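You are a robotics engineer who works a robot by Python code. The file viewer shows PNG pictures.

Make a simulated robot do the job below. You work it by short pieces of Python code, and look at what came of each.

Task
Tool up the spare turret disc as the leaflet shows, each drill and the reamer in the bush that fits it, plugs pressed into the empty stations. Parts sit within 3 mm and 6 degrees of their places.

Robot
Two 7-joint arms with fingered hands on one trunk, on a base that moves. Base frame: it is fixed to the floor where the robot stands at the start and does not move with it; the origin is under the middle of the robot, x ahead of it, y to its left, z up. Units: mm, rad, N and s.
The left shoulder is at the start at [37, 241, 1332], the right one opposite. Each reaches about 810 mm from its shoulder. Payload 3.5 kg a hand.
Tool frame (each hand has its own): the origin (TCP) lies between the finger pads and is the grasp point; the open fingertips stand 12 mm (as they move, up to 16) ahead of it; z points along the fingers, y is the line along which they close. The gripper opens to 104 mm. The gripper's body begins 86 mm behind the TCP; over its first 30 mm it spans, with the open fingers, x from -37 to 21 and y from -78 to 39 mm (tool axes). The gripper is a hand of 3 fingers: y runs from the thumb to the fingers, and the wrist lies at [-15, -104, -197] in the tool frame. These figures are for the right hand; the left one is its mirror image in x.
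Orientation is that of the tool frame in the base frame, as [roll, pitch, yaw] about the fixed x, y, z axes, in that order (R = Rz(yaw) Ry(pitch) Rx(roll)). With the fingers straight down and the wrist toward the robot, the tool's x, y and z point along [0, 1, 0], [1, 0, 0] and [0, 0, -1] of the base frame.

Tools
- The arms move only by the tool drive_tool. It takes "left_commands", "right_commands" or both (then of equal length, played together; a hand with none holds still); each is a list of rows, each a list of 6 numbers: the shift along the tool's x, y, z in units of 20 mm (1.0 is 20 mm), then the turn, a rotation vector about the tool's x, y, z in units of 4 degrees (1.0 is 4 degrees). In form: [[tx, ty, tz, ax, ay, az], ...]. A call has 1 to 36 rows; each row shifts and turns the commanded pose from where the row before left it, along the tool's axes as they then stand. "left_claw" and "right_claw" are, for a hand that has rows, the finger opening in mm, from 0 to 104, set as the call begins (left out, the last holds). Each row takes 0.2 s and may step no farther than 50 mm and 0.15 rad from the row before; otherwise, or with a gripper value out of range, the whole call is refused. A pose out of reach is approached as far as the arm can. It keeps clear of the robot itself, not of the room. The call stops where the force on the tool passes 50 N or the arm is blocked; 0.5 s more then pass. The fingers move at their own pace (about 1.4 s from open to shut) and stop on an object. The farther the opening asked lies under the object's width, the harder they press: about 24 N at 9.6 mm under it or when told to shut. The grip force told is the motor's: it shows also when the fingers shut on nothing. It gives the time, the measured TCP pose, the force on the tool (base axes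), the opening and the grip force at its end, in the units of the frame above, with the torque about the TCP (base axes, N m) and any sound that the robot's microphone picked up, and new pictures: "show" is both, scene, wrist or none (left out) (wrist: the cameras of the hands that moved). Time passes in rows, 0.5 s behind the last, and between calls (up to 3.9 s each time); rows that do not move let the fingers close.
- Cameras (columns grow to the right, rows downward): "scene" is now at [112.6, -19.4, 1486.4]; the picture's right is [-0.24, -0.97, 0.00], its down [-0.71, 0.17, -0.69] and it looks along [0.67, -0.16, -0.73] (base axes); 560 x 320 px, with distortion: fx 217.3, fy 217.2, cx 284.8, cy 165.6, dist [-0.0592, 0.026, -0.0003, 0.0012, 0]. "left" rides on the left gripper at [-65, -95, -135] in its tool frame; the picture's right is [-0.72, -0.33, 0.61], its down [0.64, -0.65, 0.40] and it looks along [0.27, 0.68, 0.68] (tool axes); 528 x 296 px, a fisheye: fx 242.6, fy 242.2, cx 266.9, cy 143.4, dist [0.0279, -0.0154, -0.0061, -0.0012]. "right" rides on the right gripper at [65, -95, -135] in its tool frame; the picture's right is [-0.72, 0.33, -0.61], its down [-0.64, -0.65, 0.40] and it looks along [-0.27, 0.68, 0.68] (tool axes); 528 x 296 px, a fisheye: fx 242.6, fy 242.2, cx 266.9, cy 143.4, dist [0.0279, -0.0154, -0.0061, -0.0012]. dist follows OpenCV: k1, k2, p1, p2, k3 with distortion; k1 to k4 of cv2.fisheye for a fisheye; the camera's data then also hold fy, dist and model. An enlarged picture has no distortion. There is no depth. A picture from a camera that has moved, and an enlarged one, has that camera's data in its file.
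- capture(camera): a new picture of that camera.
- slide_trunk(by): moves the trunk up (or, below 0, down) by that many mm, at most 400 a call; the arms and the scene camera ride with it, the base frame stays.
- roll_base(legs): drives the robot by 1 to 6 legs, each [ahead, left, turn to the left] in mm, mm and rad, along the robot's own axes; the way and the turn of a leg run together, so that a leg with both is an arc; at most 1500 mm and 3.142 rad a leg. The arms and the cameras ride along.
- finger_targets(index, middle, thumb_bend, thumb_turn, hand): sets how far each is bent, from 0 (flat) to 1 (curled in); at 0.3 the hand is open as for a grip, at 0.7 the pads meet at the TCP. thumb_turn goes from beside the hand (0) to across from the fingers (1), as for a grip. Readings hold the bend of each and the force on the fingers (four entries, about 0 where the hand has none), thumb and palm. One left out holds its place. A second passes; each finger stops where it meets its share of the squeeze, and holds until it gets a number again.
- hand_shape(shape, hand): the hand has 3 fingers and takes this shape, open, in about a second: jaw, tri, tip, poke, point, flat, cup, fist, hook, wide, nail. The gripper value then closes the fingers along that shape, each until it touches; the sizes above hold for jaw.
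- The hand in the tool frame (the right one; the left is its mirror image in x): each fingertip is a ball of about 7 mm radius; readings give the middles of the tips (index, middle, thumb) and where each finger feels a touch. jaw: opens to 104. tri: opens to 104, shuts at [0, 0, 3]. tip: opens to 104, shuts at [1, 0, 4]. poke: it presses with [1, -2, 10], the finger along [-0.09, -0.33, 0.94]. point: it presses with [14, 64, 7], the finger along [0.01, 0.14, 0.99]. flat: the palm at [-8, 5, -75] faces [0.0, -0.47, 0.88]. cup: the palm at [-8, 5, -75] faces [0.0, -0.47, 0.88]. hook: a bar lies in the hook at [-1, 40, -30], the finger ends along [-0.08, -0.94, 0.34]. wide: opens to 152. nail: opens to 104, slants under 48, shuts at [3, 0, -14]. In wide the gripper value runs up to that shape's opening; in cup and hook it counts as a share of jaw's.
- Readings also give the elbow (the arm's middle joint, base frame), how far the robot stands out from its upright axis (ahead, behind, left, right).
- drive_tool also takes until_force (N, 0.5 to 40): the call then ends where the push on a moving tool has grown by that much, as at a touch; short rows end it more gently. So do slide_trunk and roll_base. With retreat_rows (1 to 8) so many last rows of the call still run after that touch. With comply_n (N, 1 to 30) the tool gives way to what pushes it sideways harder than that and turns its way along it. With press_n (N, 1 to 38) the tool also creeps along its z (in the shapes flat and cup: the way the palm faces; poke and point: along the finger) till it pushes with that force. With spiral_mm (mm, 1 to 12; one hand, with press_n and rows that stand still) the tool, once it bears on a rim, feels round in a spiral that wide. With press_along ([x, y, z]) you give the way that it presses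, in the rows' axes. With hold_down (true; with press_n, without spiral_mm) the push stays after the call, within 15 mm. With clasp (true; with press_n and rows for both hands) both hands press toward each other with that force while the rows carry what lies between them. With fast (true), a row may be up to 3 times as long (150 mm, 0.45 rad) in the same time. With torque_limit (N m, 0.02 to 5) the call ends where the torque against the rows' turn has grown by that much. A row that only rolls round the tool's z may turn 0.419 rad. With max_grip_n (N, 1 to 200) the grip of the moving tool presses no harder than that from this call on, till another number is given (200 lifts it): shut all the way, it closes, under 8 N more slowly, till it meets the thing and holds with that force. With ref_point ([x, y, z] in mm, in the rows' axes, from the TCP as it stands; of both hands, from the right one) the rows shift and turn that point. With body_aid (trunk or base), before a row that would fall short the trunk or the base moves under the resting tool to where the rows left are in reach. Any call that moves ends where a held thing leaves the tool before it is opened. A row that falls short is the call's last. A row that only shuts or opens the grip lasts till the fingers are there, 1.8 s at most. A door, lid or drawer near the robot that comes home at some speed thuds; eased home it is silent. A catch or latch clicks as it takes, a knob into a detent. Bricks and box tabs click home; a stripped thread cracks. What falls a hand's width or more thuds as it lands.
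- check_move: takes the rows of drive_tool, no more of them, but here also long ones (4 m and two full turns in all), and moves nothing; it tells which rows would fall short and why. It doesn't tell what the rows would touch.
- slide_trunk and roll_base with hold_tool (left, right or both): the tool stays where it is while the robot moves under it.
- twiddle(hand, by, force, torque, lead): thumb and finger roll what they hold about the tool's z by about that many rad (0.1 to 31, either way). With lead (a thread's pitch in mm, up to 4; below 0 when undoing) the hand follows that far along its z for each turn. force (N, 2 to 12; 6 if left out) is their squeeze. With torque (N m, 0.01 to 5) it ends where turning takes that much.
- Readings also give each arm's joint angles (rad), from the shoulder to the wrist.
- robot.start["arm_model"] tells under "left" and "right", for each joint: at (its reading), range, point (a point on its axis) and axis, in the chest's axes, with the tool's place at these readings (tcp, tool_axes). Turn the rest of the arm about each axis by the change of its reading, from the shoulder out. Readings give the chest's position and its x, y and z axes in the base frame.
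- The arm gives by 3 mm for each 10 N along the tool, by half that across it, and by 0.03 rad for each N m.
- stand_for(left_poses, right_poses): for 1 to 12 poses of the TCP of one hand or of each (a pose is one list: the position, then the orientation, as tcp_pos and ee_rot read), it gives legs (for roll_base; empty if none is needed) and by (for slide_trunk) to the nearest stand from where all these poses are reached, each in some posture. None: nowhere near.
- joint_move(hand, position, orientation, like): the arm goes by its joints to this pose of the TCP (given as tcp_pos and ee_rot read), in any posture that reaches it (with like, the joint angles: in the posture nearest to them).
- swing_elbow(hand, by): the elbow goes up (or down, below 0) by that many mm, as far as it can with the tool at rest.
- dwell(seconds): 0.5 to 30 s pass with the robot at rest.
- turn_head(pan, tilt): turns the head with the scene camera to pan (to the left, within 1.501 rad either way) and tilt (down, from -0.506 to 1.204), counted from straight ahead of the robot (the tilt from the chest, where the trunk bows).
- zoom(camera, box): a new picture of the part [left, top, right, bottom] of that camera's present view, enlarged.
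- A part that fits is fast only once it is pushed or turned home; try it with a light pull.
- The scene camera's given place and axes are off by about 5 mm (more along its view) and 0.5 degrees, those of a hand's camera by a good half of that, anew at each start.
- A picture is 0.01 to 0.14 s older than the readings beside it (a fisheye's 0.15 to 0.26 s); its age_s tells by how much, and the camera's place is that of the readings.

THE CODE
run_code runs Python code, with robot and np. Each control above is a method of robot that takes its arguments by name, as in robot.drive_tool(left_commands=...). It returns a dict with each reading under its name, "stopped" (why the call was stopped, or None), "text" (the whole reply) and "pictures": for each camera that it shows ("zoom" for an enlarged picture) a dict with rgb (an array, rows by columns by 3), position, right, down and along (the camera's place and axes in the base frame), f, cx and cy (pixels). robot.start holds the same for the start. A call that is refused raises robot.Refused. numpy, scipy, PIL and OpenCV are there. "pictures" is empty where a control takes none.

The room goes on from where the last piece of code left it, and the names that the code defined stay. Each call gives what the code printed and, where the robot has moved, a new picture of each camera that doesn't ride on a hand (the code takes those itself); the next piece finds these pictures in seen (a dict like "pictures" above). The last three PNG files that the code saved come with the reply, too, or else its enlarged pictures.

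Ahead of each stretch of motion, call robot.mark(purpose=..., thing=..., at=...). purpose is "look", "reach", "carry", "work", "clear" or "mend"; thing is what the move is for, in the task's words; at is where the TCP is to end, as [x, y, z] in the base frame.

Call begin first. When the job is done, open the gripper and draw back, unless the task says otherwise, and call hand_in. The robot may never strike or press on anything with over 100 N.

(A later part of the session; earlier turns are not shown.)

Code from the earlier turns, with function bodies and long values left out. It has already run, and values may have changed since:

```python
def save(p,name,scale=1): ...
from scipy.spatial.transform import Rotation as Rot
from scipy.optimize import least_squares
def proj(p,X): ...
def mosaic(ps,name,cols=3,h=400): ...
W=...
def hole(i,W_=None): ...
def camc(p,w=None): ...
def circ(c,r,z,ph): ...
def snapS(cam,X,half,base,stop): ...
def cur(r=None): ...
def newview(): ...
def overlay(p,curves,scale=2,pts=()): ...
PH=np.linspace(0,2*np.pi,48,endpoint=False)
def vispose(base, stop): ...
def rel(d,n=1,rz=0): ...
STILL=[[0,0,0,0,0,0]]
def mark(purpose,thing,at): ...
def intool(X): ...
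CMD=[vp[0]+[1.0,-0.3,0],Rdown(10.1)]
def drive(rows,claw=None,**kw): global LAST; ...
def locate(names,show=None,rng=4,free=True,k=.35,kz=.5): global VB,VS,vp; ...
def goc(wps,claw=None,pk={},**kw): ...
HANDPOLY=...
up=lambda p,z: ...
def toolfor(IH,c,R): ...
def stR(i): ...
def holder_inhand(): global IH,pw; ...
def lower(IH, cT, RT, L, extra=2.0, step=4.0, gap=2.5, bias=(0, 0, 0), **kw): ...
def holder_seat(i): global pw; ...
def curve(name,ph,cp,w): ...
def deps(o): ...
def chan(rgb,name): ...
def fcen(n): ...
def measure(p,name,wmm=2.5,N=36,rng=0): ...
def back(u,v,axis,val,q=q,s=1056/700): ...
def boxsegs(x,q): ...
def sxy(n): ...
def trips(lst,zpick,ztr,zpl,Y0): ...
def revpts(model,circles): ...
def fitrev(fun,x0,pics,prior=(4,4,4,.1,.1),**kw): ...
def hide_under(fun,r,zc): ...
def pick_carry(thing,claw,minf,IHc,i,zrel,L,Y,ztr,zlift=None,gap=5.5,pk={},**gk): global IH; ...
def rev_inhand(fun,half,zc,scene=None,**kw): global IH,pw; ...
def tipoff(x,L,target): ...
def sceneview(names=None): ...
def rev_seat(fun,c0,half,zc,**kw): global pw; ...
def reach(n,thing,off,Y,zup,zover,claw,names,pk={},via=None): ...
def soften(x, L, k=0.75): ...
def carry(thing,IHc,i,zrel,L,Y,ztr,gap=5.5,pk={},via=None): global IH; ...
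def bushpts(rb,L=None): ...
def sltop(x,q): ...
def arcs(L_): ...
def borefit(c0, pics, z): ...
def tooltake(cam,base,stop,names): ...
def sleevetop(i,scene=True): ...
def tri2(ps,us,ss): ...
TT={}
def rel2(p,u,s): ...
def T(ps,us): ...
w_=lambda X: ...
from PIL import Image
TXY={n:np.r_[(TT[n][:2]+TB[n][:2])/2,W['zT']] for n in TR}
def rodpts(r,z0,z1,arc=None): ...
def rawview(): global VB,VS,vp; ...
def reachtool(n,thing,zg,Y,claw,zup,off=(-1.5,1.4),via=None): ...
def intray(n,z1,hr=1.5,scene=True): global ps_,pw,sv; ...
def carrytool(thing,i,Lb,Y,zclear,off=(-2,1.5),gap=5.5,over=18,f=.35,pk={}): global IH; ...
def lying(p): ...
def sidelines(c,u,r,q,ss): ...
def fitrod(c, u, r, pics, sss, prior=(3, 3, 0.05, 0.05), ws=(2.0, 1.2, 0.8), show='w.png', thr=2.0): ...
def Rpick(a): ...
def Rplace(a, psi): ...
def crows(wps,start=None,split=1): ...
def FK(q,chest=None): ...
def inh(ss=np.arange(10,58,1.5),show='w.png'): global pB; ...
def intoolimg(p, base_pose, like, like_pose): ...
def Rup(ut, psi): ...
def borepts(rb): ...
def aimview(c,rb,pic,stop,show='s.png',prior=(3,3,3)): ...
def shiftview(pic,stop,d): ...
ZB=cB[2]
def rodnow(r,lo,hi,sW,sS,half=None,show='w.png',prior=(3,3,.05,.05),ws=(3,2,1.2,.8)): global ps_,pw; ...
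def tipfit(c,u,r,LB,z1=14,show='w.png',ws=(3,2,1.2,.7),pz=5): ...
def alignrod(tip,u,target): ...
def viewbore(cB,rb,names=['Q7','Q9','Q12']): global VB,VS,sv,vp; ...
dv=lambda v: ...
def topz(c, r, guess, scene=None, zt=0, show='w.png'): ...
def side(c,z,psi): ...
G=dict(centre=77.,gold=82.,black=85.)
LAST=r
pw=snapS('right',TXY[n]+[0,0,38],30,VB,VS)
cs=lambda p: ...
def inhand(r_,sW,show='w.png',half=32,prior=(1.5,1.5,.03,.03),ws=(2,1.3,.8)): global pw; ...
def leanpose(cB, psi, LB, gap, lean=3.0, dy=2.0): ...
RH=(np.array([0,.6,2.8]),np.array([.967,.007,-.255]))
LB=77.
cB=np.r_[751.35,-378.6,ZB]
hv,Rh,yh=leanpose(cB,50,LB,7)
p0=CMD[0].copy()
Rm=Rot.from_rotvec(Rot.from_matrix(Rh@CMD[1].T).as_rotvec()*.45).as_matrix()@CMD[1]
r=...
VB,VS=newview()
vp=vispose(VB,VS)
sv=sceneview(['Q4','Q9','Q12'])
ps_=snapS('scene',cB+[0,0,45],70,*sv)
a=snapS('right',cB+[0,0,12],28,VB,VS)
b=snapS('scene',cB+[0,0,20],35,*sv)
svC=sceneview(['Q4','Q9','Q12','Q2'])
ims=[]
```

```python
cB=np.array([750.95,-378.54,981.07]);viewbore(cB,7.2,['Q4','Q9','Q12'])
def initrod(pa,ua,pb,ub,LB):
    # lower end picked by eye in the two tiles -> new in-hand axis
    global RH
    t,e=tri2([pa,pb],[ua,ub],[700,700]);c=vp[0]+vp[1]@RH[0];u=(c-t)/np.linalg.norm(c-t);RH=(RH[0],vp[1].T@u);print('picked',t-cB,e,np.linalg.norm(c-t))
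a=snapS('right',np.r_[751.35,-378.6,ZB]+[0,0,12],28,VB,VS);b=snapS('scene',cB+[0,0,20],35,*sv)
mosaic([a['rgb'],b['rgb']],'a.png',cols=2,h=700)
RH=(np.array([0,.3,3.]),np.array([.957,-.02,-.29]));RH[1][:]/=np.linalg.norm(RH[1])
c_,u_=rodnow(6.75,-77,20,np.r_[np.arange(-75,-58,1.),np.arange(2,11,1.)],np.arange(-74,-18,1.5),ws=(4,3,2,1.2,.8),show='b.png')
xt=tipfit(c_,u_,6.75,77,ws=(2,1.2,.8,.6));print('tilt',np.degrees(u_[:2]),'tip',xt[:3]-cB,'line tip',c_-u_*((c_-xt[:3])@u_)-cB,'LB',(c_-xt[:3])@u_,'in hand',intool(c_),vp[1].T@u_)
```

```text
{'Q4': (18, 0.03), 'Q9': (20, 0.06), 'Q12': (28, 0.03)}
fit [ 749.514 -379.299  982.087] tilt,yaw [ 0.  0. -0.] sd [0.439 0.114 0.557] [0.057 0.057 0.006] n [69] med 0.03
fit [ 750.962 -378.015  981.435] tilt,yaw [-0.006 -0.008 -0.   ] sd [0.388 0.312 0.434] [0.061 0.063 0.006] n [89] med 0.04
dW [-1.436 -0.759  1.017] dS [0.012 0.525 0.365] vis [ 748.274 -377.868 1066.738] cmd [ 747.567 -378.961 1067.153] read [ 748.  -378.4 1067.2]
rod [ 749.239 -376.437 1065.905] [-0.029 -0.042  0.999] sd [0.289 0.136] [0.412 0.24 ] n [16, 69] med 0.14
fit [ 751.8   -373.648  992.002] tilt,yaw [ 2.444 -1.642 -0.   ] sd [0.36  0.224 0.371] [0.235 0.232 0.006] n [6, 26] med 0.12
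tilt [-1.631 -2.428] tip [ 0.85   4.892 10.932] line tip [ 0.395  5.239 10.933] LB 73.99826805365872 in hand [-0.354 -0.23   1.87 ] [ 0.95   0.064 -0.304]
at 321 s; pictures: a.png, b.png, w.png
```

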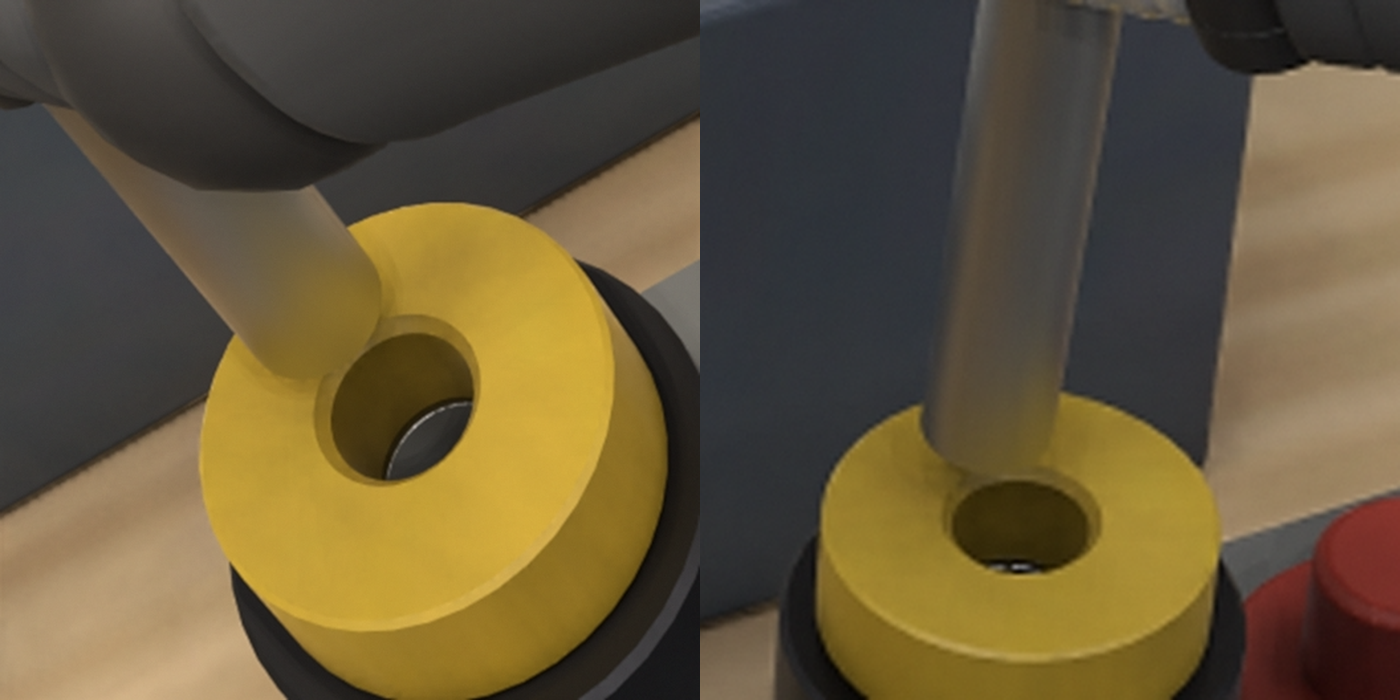

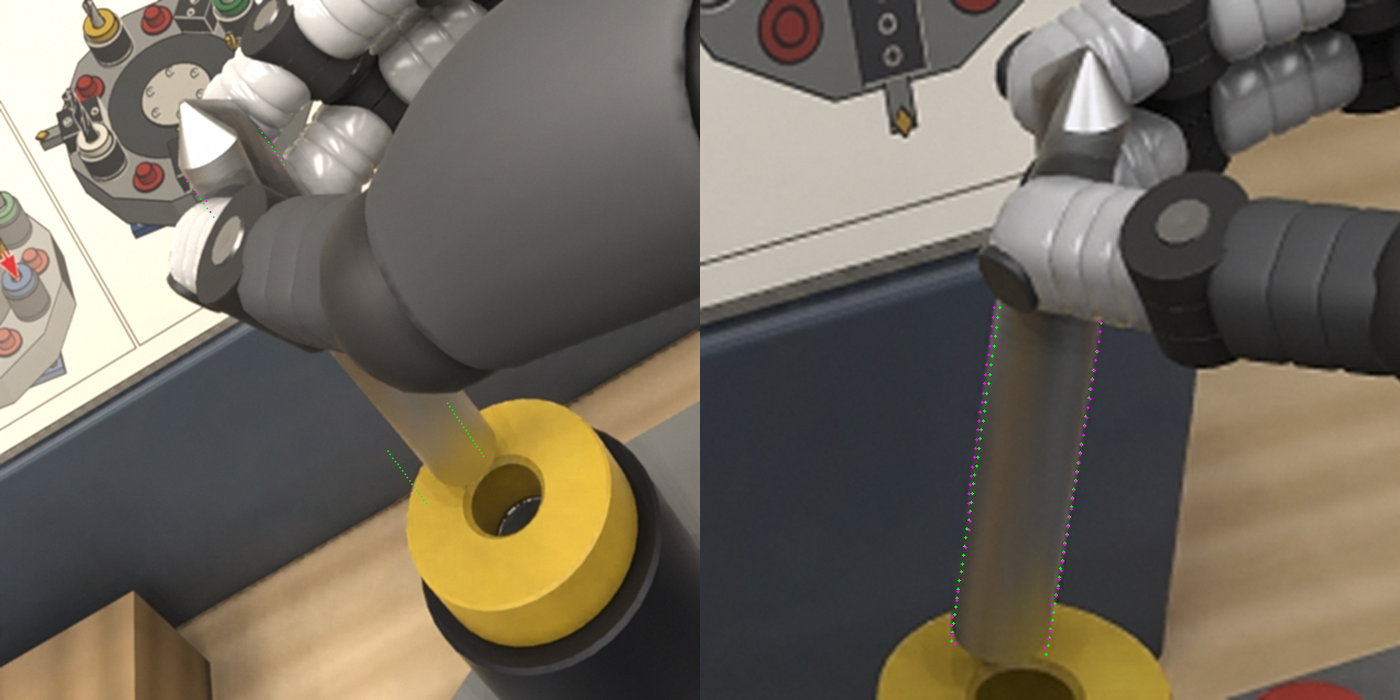

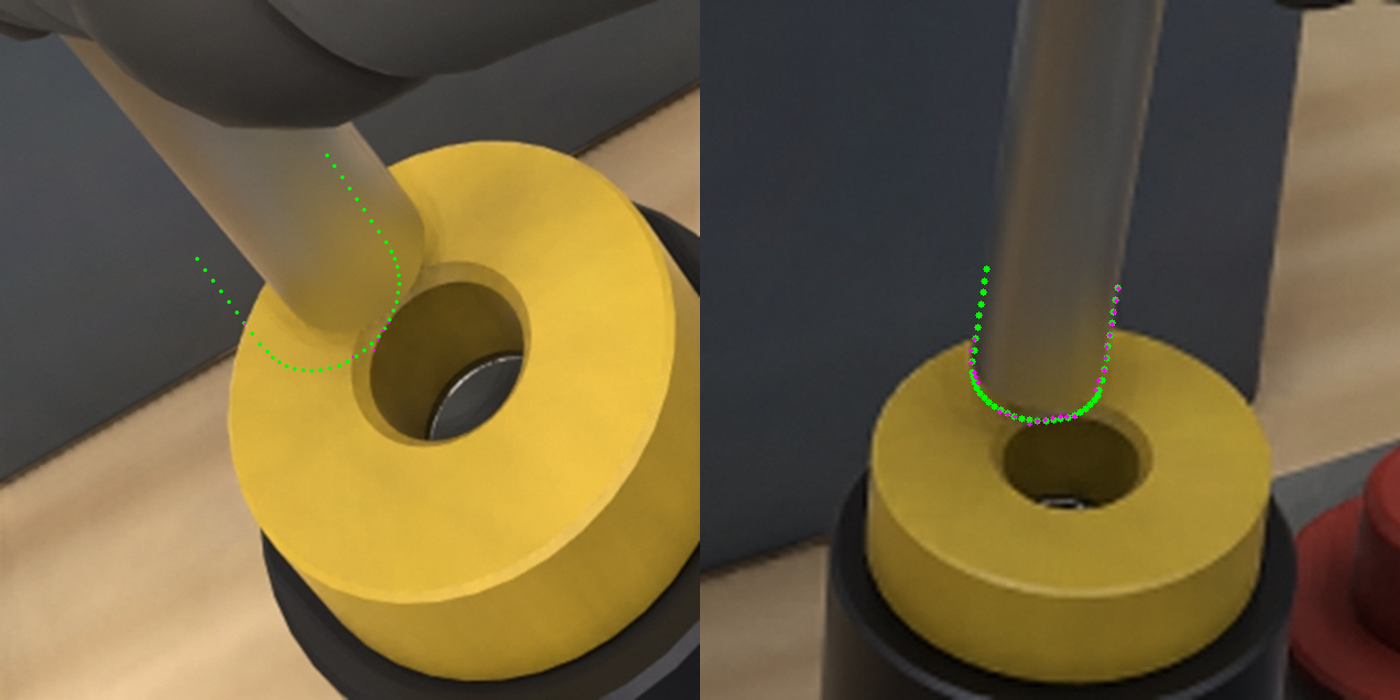

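```python
initrod(a,(319,318),b,(290,436),77)
c_,u_=rodnow(6.75,-77,20,np.r_[np.arange(-74,-56,1.),np.arange(2,11,1.)],np.arange(-72,-18,1.5),ws=(1.5,1.2,.8),show='b.png')
xt=tipfit(c_,u_,6.75,77,z1=18,ws=(1.5,1.2,.8,.6));print('tilt',np.degrees(u_[:2]),'tip',xt[:3]-cB,'line tip',c_-u_*((c_-xt[:3])@u_)-cB,'LB',(c_-xt[:3])@u_,'in hand',intool(c_),vp[1].T@u_)
```

```text
picked [4.528 1.726 8.287] 0.07337033379299955 76.8049150550664
rod [ 749.006 -376.191 1065.899] [ 0.002 -0.066  0.998] sd [0.289 0.11 ] [0.471 0.286] n [18, 61] med 0.09
fit [ 748.186 -370.624  989.866] tilt,yaw [ 3.775  0.113 -0.   ] sd [0.39  0.231 0.476] [0.229 0.23  0.006] n [3, 13] med 0.09
tilt [ 0.119 -3.771] tip [-2.764  7.916  8.796] line tip [-2.103  7.367  8.758] LB 76.23671099239779 in hand [-0.33  -0.566  1.903] [ 0.948  0.102 -0.302]
at 321 s; pictures: b.png, w.png
```

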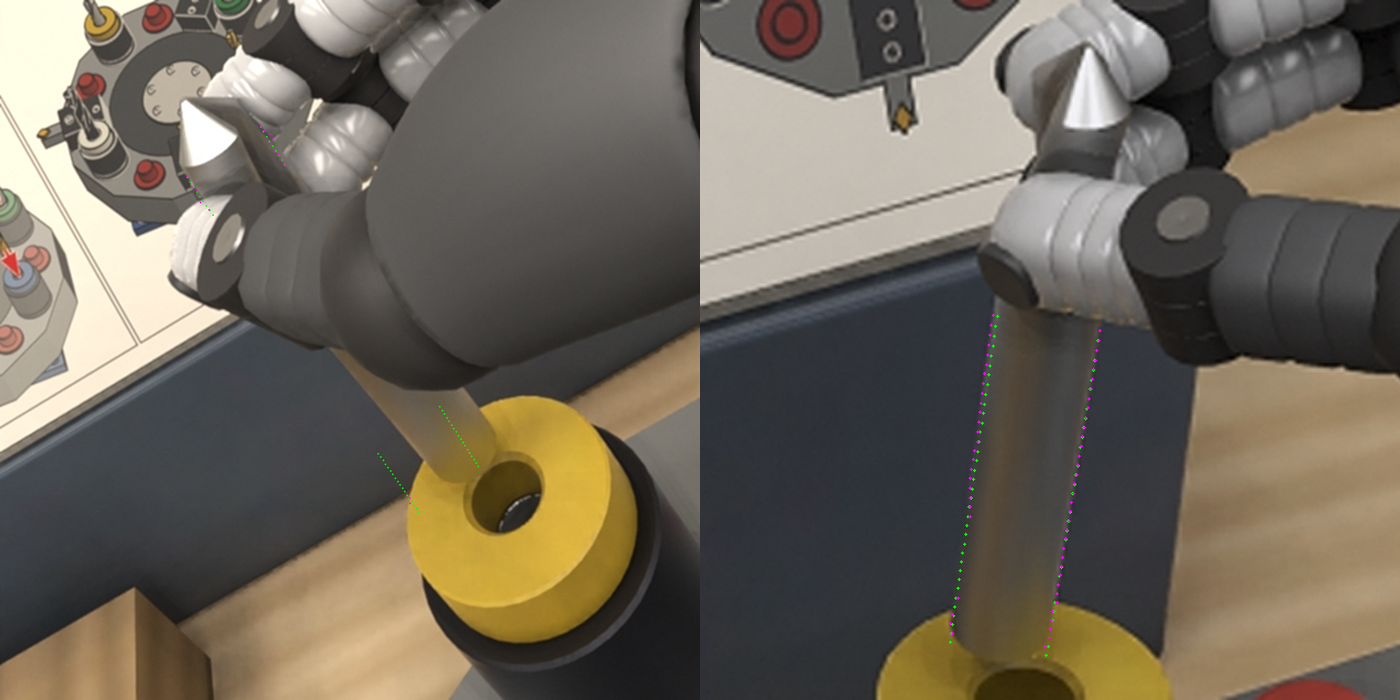

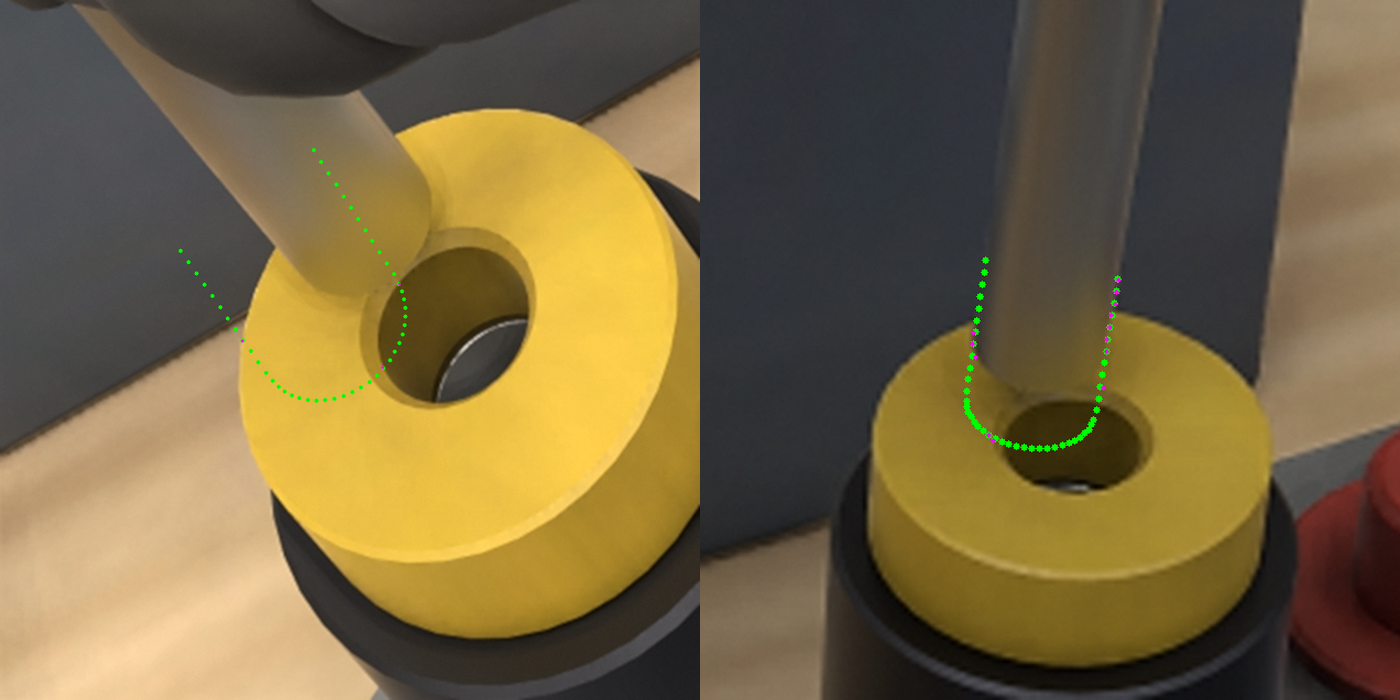

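```python
HP_OPEN=HANDPOLY;HANDPOLY=np.array([[0,0],[1,0],[0,1]],np.float32)
t0=cB+[4.53,1.73,8.29];c_=vp[0]+vp[1]@np.array([0,0,2.5]);u_=(c_-t0)/np.linalg.norm(c_-t0)
xt=tipfit(t0+u_*77,u_,6.75,77,z1=17,ws=(1.2,1.,.8,.6));print('tip',xt[:3]-cB)
a=snapS('right',c_+u_*15,20,VB,VS);b=snapS('scene',c_+u_*15,20,*sv);mosaic([a['rgb'],b['rgb']],'a.png',cols=2,h=700)
```

```text
fit [ 755.749 -376.863  989.352] tilt,yaw [-0.547 -4.226  0.   ] sd [0.201 0.098 0.297] [0.24  0.262 0.006] n [38, 31] med 0.15
tip [4.799 1.677 8.282]
at 321 s; pictures: w.png, a.png
```

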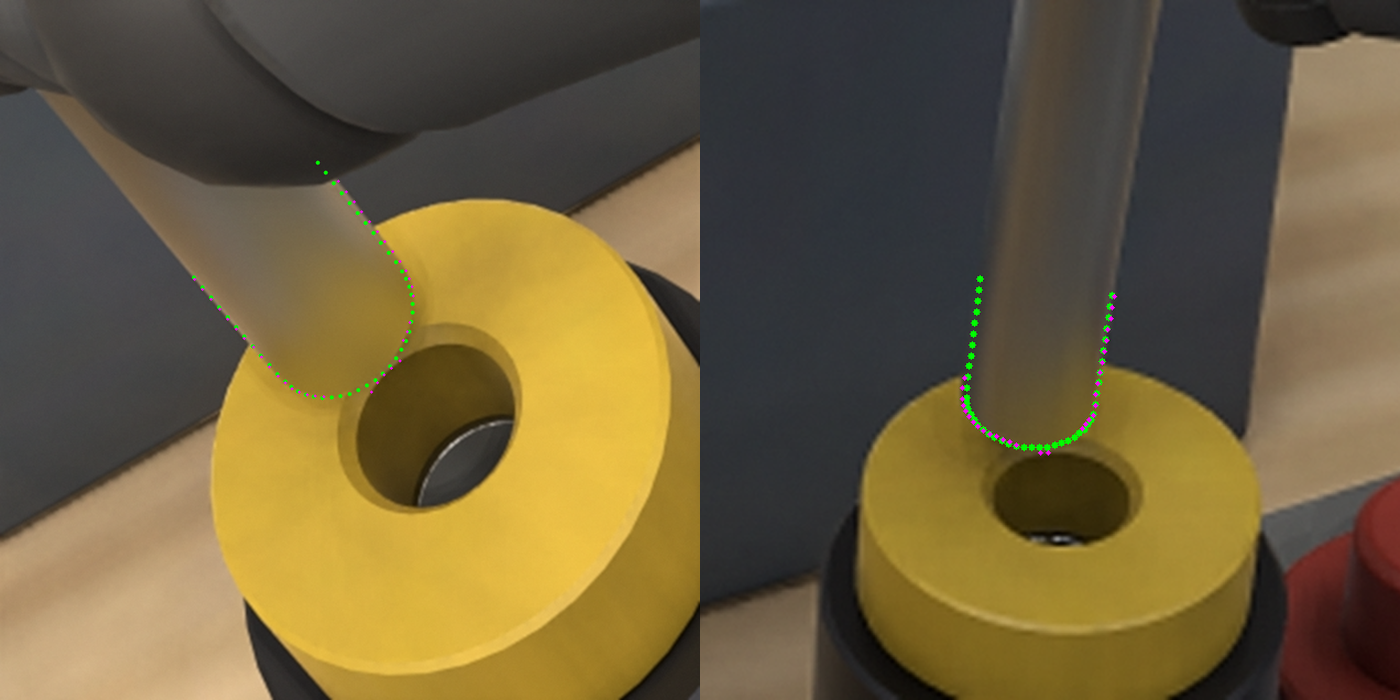

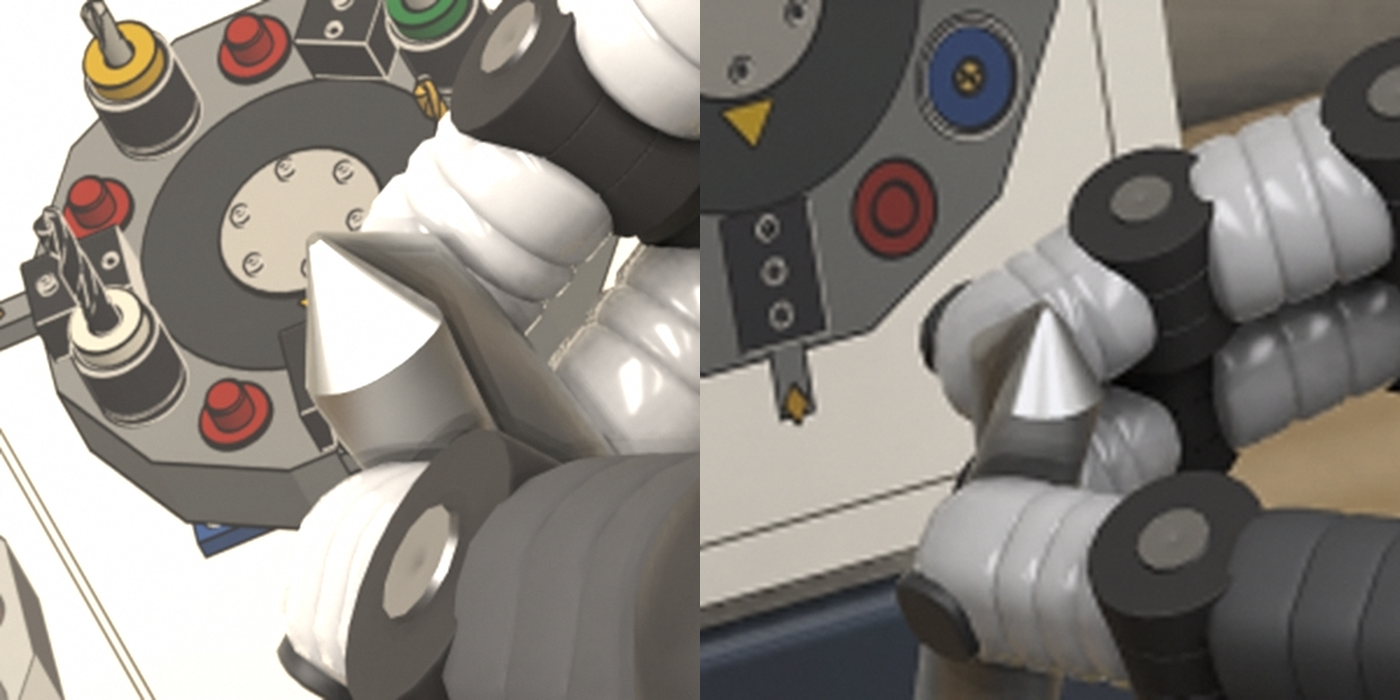

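```python
ap,e=tri2([a,b],[(316,237),(347,305)],[700,700])
xt=tipfit(xt[:3]+u_*77,u_,6.95,77,z1=17,ws=(1.,.8,.6));tip=xt[:3]
u_=(ap-tip)/np.linalg.norm(ap-tip);zh=np.array([-yh[1],yh[0],0])
print('apex',ap,e,'len',np.linalg.norm(ap-tip),'tip',tip-cB,'along y,z',(tip-cB)@yh,(tip-cB)@zh,'lean y,z',np.degrees(u_@yh),np.degrees(u_@zh),'in hand',intool(tip+u_*77),vp[1].T@u_)
```

```text
fit [ 756.099 -376.914  989.42 ] tilt,yaw [-0.52  -4.212  0.   ] sd [0.181 0.068 0.205] [0.29  0.24  0.006] n [41, 27] med 0.07
apex [ 748.774 -377.075 1086.994] 0.010161832367255345 len 97.84859651723428 tip [5.149 1.626 8.35 ] along y,z 2.898594120043029 4.555422241755238 lean y,z -3.2248038192393356 -2.829168539372613 in hand [-0.072  1.013  2.046] [ 0.953  0.002 -0.304]
at 321 s; pictures: w.png
```

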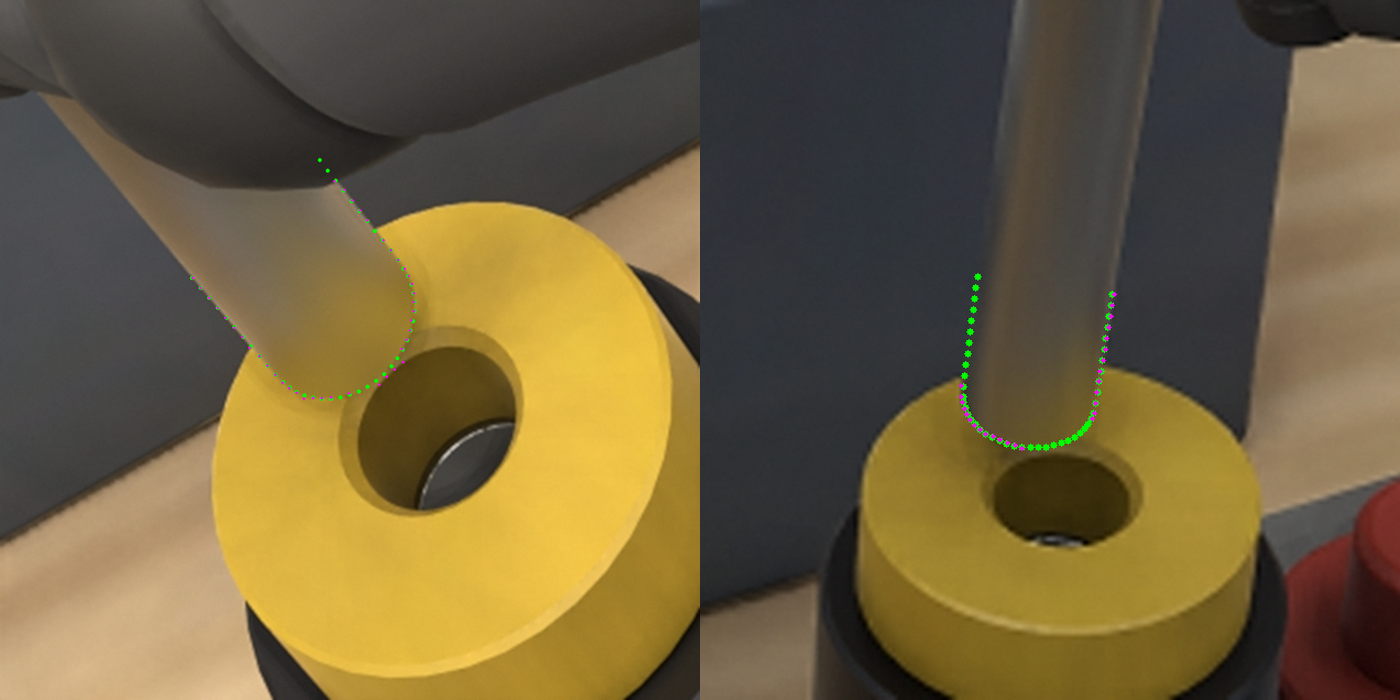

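```python
def segs(poses,start):
    p,R=start;rows=[]
    for q,R2,n_ in poses:
        rv=Rot.from_matrix(R2@R.T).as_rotvec();p0,R0_=p.copy(),R.copy()
        for k in range(1,n_+1):
            pk_=p0+(q-p0)*k/n_;Rk=Rot.from_rotvec(rv*k/n_).as_matrix()@R0_
            rows.append([float(v) for v in np.r_[R.T@(pk_-p)/20,np.degrees(Rot.from_matrix(R.T@Rk).as_rotvec())/4]]);p,R=pk_,Rk
    return rows
def slidein(tip,u,cB,drift=0.,land=2.,over=3.,depth=53.,uf=3.5):
    off=(tip-cB)*[1,1,0]+zh*drift;d=off/np.linalg.norm(off);tt=intool(tip)+vp[1].T@zh*drift;R=vp[1]
    v=np.cross(u,[0,0,1.]);Rt=Rot.from_rotvec(v/np.linalg.norm(v)*np.arcsin(np.linalg.norm(v))).as_matrix()@R
    P=lambda t,R_:np.array(t)-R_@tt;Z_=np.array([0,0,1.]);n0=max(2,int(np.ceil((tip[2]-cB[2])/3.5)))
    poses=[(P(cB+d*(land+.4)+Z_*1.2,R),R,n0),(P(cB+d*land-Z_*.5,R),R,1),(P(cB-d*over-Z_*1.3,R),R,3),(P(cB-d*over*.6-Z_*3,R),R,1),(P(cB-Z_*6.5,Rt),Rt,3),(P(cB-Z_*depth,Rt),Rt,11)]
    rows=segs(poses,vp);CMD[0]=vp[0].copy();CMD[1]=vp[1].copy();z0=cur()[0][2]
    r=drive(rows,until_force=uf);print('end of tool at depth',z0-cur()[0][2]-(tip[2]-cB[2]),r.get('right_touch'));return r
r=slidein(tip,u_,cB,drift=.7)
sv=sceneview(['Q4','Q9','Q12']);ps_=snapS('scene',cB+[0,0,35],55,*sv);save(ps_,'a.png',3)
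```

```text
t 326.7 stop: stopped in row 22 (right hand): the force on the tool changed by as much as was asked; the commanded pose now lies on the row's line, as far along as the tool got | tcp [ 747.7 -380.3 1008.6] yaw -40.04 tilt [35.155 41.736] F [0.0, 0.4, 0.6] T [-0.02, 0.05, 0.01] gap 8.0 grip 18.1 
   ff [10.7, 6.9, 0.0, 0.0, 17.2, 0.0] tips [[7.2, 10.5, 3.7], [-11.2, 12.0, 3.1], [0.6, -11.2, 3.3]] q [-0.524, 0.693, 0.438, 1.59, 2.388, -0.199, -0.232] chest 1343.9
   >> right joints allow a turn about the tool's z of: [0.698, -1.396]
   >> stopped in row 22 (right hand): the force on the tool changed by as much as was asked; the commanded pose now lies on the row's line, as far along as the tool got
end of tool at depth 50.24957906636121 [[5.8, 8.3, 2.7], [-10.0, 7.2, 3.4], [-0.1, -6.5, 3.7]]
{'Q9': (20, 0.05), 'Q12': (28, 0.03)}
at 327 s; pictures: scene, a.png
```

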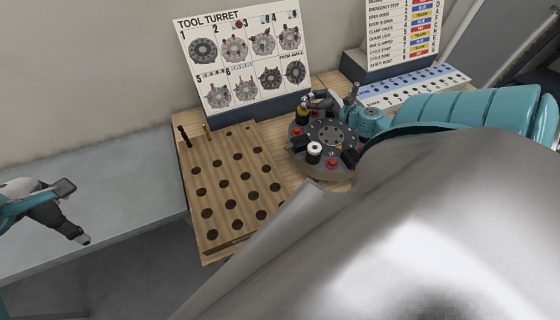

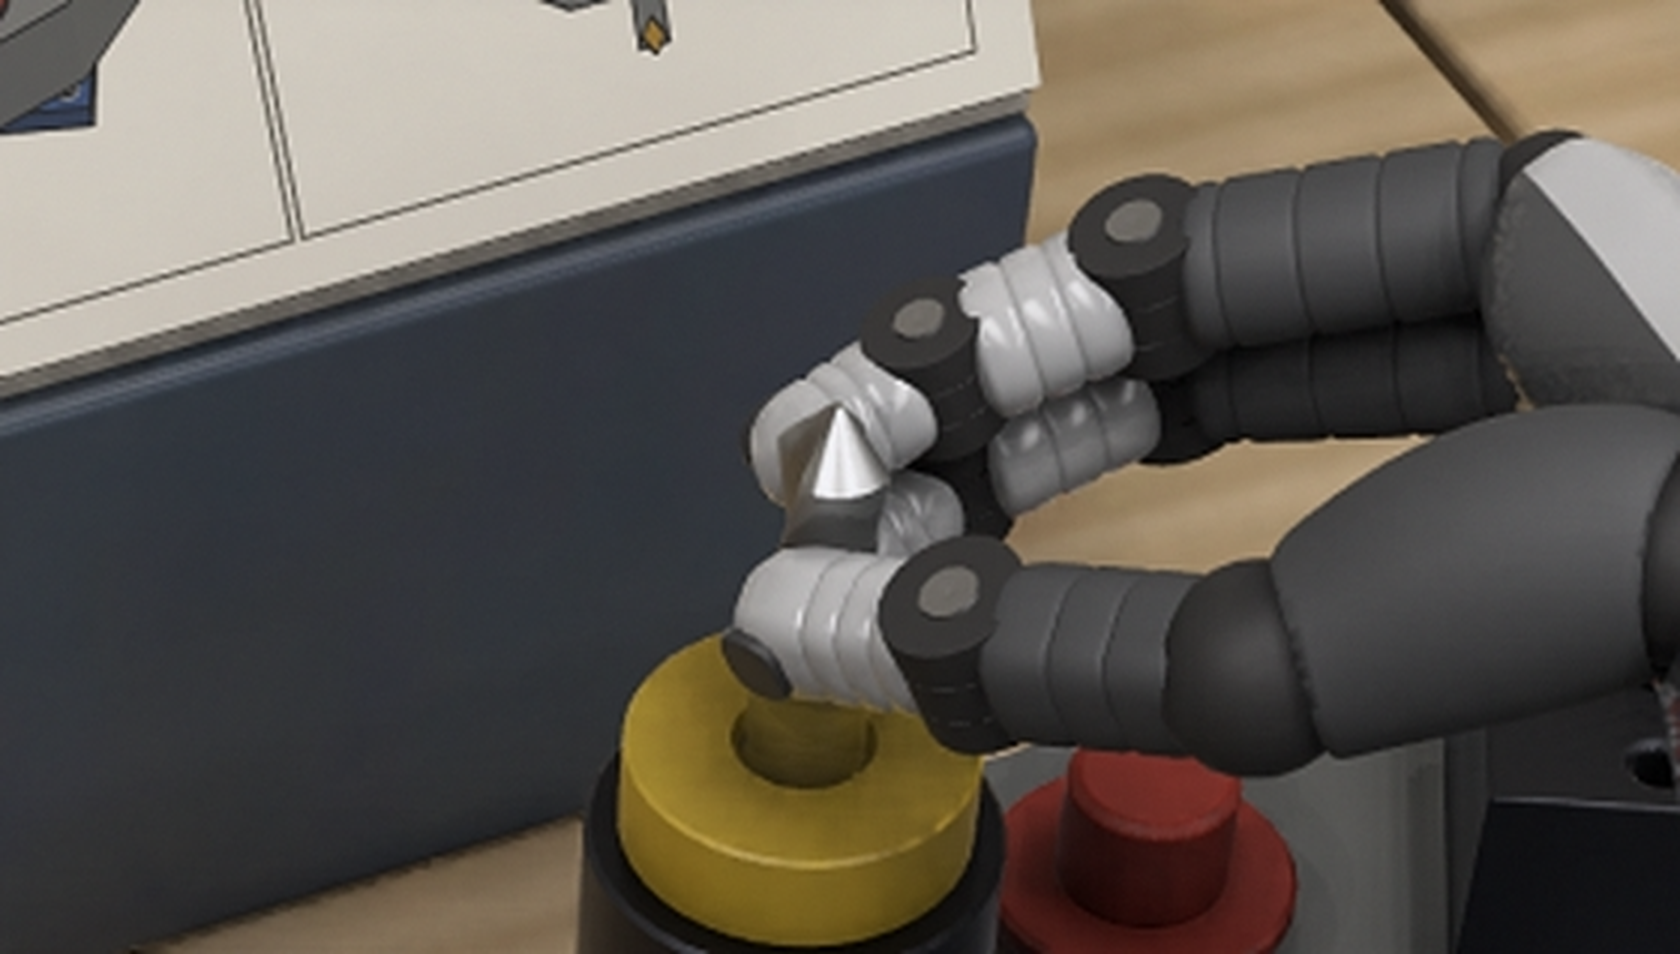

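```python
mark('clear','centre drill',cur()[0]);r=drive(STILL*1,claw=38)
p_,R_=cur();CMD[0]=p_+[.4,.3,-.2];CMD[1]=R_.copy()
A_=np.radians(9);UT=np.array([np.cos(A_),0,-np.sin(A_)]);PT=np.array([0,.5,3.]);G.update(gold=90.,black=92.)
n='gold';tg,Rg=side(TXY[n],W['zT']-41+G[n],20);mark('reach','gold drill',tg)
goc([(up(CMD[0],1068),CMD[1].copy()),(up(tg,1012),Rg),(tg,Rg)],pk=dict(blend=24,vend=8))
locate(['Q9'],free=False);sv=sceneview(['Q4','Q7','Q9','Q12'])
def lookat(n,r_):
    global pw,ps_
    H=TT[n][2]-W['zT'];pw=snapS('right',TXY[n]+[0,0,H*.68],H*.45,VB,VS);ps_=snapS('scene',TXY[n]+[0,0,H*.55],H*.6,*sv)
    cs=lambda p:[sidelines(TXY[n],np.array([0,0,1.]),r_,camc(p),np.arange(0,H-4,1.5)),np.array([TT[n]])]
    mosaic([overlay(pw,cs(pw)),overlay(ps_,cs(ps_))],'w.png',cols=2,h=700);print(intool(up(TXY[n],vp[0][2])))
lookat(n,6.)
```

```text
t 328.4 stop: None | tcp [ 748.6 -379.8 1007.5] yaw -40.04 tilt [35.155 41.736] F [0.7, -0.5, 0.7] T [-0.02, -0.01, 0.01] gap 36.9 grip 0.1 
   ff [0.1, 0.0, 0.1, 0.0, 0.0, 0.0] tips [[6.4, 25.5, 3.6], [-10.8, 25.0, 3.3], [0.2, -26.8, 2.6]] q [-0.525, 0.693, 0.44, 1.59, 2.388, -0.202, -0.232] chest 1343.9
   >> right joints allow a turn about the tool's z of: [0.698, -1.396]
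17 rows
t 332.1 stop: None | tcp [863.4 -61.6 937.5] yaw -69.59 tilt [53.025 19.778] F [-0.4, 0.5, 0.4] T [0.02, 0.02, -0.04] gap 37.1 grip 0.0 
   ff [0.0, 0.0, 0.1, 0.1, 0.0, 0.0] tips [[6.4, 25.5, 3.6], [-10.8, 25.0, 3.3], [0.2, -26.8, 2.6]] q [0.433, 0.099, -0.531, 0.906, 1.777, 0.983, 0.253] chest 1344.1
   >> right joints allow a turn about the tool's z of: [1.222, -0.524]
{'Q9': (27, 0.26)}
vis [862.738 -62.4   935.874] yaw -69.65 [53.085 19.697] read [863.4 -61.6 937.5] vis-cmd [-3.422 -3.117 -0.277] [ 0.135 -0.164  0.346]
{'Q4': (20, 0.03), 'Q7': (25, 0.03), 'Q9': (20, 0.04)}
[ 1.108 -1.215  7.167]
at 332 s; pictures: scene, w.png
```

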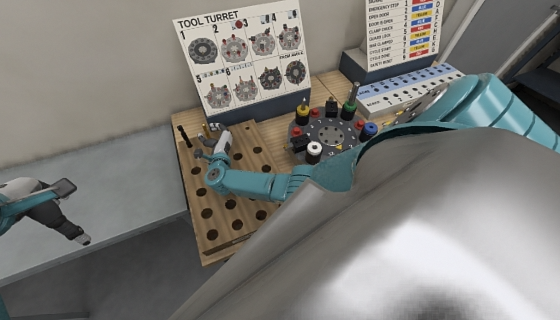

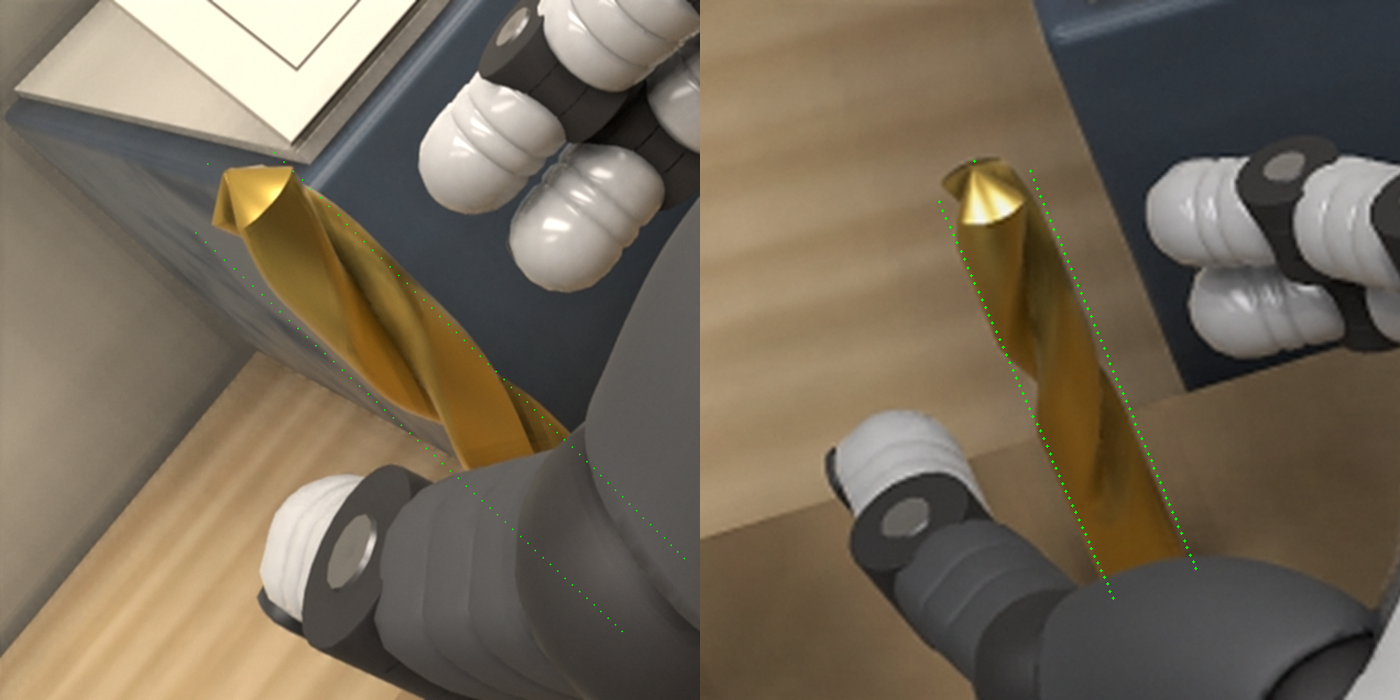

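```python
def handfix(n,tipsS,apexW,apexS):
    # hand shift that fits the fingertips in the scene tile and the drill's point in the wrist tile
    qs=camc(ps_);qw=camc(pw);ft=np.array(LAST['right_fingertips']);k=np.linalg.norm(qs['position']-vp[0])/qs['f'];kw=175/qw['f']
    def f(x):
        d=x[:3];ap=TT[n]+x[3:]
        r1=(proj(qs,ft@vp[1].T+vp[0]+d)-np.array([rel2(ps_,(u[0]-700,u[1]),700) for u in tipsS])).ravel()*k/.5
        r2=(proj(qw,(ap-d)[None])[0]-rel2(pw,apexW,700))*kw/.2;r3=(proj(qs,ap[None])[0]-rel2(ps_,(apexS[0]-700,apexS[1]),700))*k/.2
        return np.r_[r1,r2,r3,d/2.,x[3:]/[.7,.7,1.5]]
    s=least_squares(f,np.zeros(6));d=s.x[:3];ap=TT[n]+s.x[3:];p=vp[0]+d
    out=vp[1].T@(up(ap,p[2])-p);out=out-UT*out[0]/UT[0];print('hand shift',d,'apex',ap,'res',np.round(s.fun[:10],1),'axis in tool',out);return out,p,ap
o,pfix,apx=handfix('gold',[(1200,211),(1242,305),(888,463)],(226,170),(975,165))
```

```text
hand shift [-0.027  1.489  1.635] apex [869.164 -58.561 969.022] res [-1.4 -1.1 -0.5  0.7  5.   0.8  1.2 -0.5 -1.1 -0.2] axis in tool [0.    0.041 6.952]
at 332 s; pictures: none, as the robot has not moved
```

```python
CMD[0]=pfix.copy();CMD[1]=vp[1].copy()
d=vp[1]@np.array([0,-.5,3.9]);d[2]=0
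r=drive(rel(vp[1].T@d,2)+STILL*2)
rawview();RH=(PT.copy(),UT.copy())
pw=snapS('right',vp[0]+vp[1]@(PT+UT*15),25,VB,VS)
Image.fromarray(overlay(pw,[sidelines(vp[0]+vp[1]@PT,vp[1]@UT,5.95,camc(pw),np.arange(-10,30,1.))])).save('w.png')
```

```text
t 333.0 stop: None | tcp [865.6 -60.1 937.1] yaw -69.59 tilt [53.025 19.778] F [-0.1, 0.5, 0.2] T [0.01, -0.02, -0.01] gap 37.1 grip 0.1 
   ff [0.0, 0.0, 0.1, 0.0, 0.0, 0.1] tips [[6.4, 25.5, 3.6], [-10.8, 25.0, 3.3], [0.2, -26.8, 2.6]] q [0.45, 0.091, -0.532, 0.878, 1.772, 0.979, 0.262] chest 1344.1
   >> right joints allow a turn about the tool's z of: [1.222, -0.524]
pose [865.678 -58.636 936.468] cmd [866.151 -59.101 937.509]
at 333 s; pictures: scene, w.png
```

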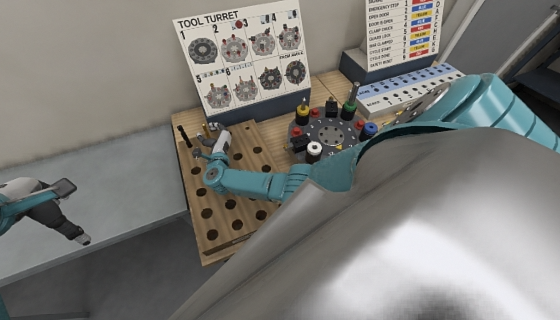

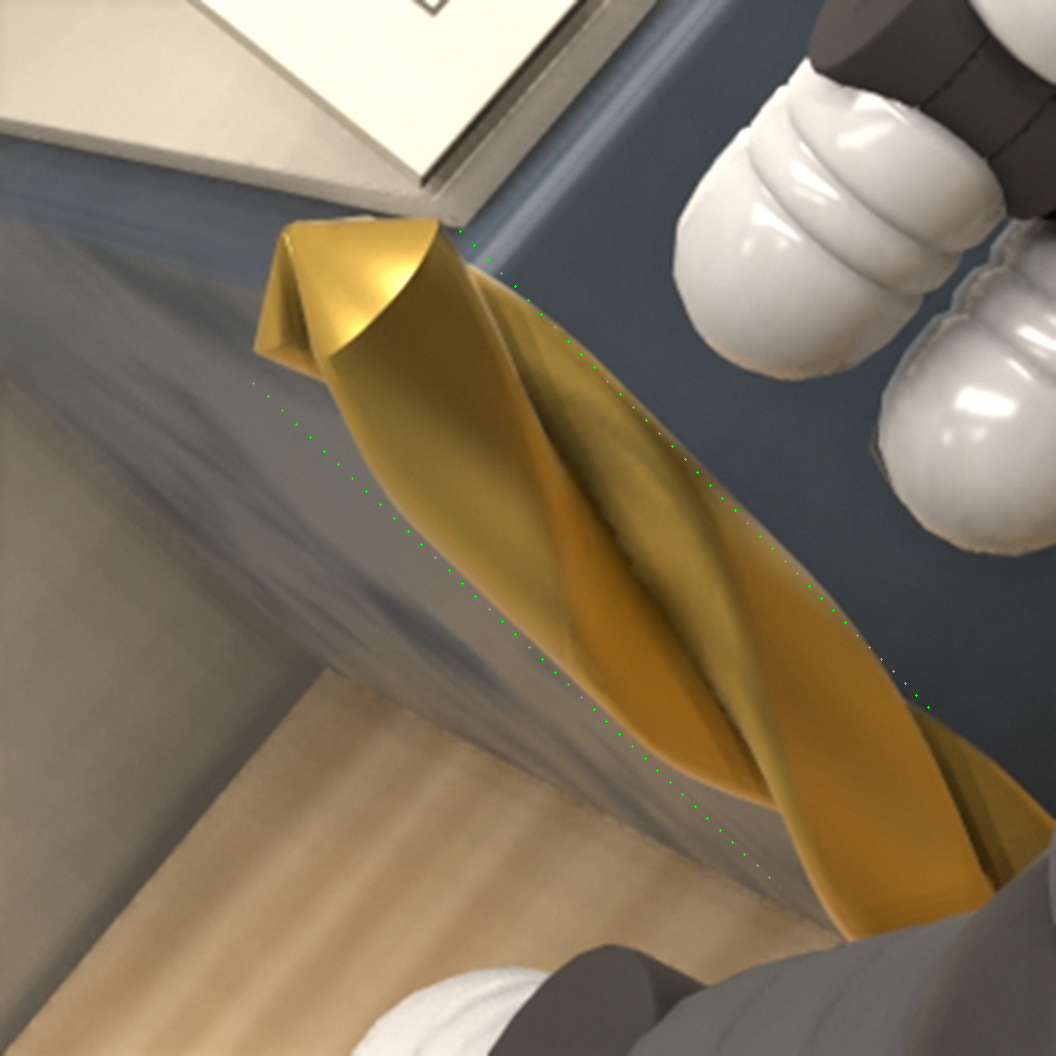

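```python
r=drive(STILL*3,claw=0,max_grip_n=16);print(r['right_touch']);ff=r['right_finger forces']
if r['right_grip_force']>10 and min(ff[:2])>2.5 and ff[4]>8:
    mark('carry','gold drill',side(hole(3),981-50+90,35)[0])
    r=goc([(CMD[0]+[0,0,52],CMD[1].copy())],pk=dict(vmax=16,acc=5,vend=5));print(r['right_touch'])
    rawview();c=vp[0]+vp[1]@PT;u=vp[1]@UT;pw=snapS('right',c-u*25,68,VB,VS)
    Image.fromarray(overlay(pw,[sidelines(c,u,5.95,camc(pw),np.arange(-90,30,2.))])).save('w.png')
```

```text
t 335.9 stop: None | tcp [865.8 -60.3 937. ] yaw -69.65 tilt [53.063 19.728] F [0.4, -0.7, 2.4] T [-0.02, -0.01, 0.0] gap 5.7 grip 16.5 
   ff [9.9, 6.1, 0.1, 0.0, 15.0, 0.1] tips [[5.0, 10.3, 3.5], [-10.8, 11.1, 3.8], [0.2, -10.5, 3.8]] q [0.45, 0.091, -0.532, 0.873, 1.77, 0.979, 0.267] chest 1344.2
   >> right joints allow a turn about the tool's z of: [1.222, -0.524]
[[5.0, 6.1, 3.4], [-10.8, 5.5, 3.4], [0.0, -5.8, 1.6]]
8 rows
t 337.5 stop: None | tcp [867.  -58.2 988.4] yaw -69.58 tilt [53.037 19.77 ] F [-0.5, 0.5, -1.0] T [0.0, 0.0, 0.01] gap 5.6 grip 15.6 
   ff [9.9, 5.9, 0.1, 0.0, 15.2, 0.0] tips [[5.0, 10.3, 3.5], [-10.8, 11.1, 3.8], [0.2, -10.5, 3.8]] q [0.386, 0.133, -0.478, 1.18, 1.906, 0.998, -0.014] chest 1343.9
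   >> right joints allow a turn about the tool's z of: [1.222, -6.283]
[[5.8, 6.1, 3.5], [-11.7, 6.1, 4.1], [0.1, -5.7, 2.3]]
pose [867.159 -58.365 987.505] cmd [866.151 -59.101 989.509]
at 338 s; pictures: scene, w.png
```

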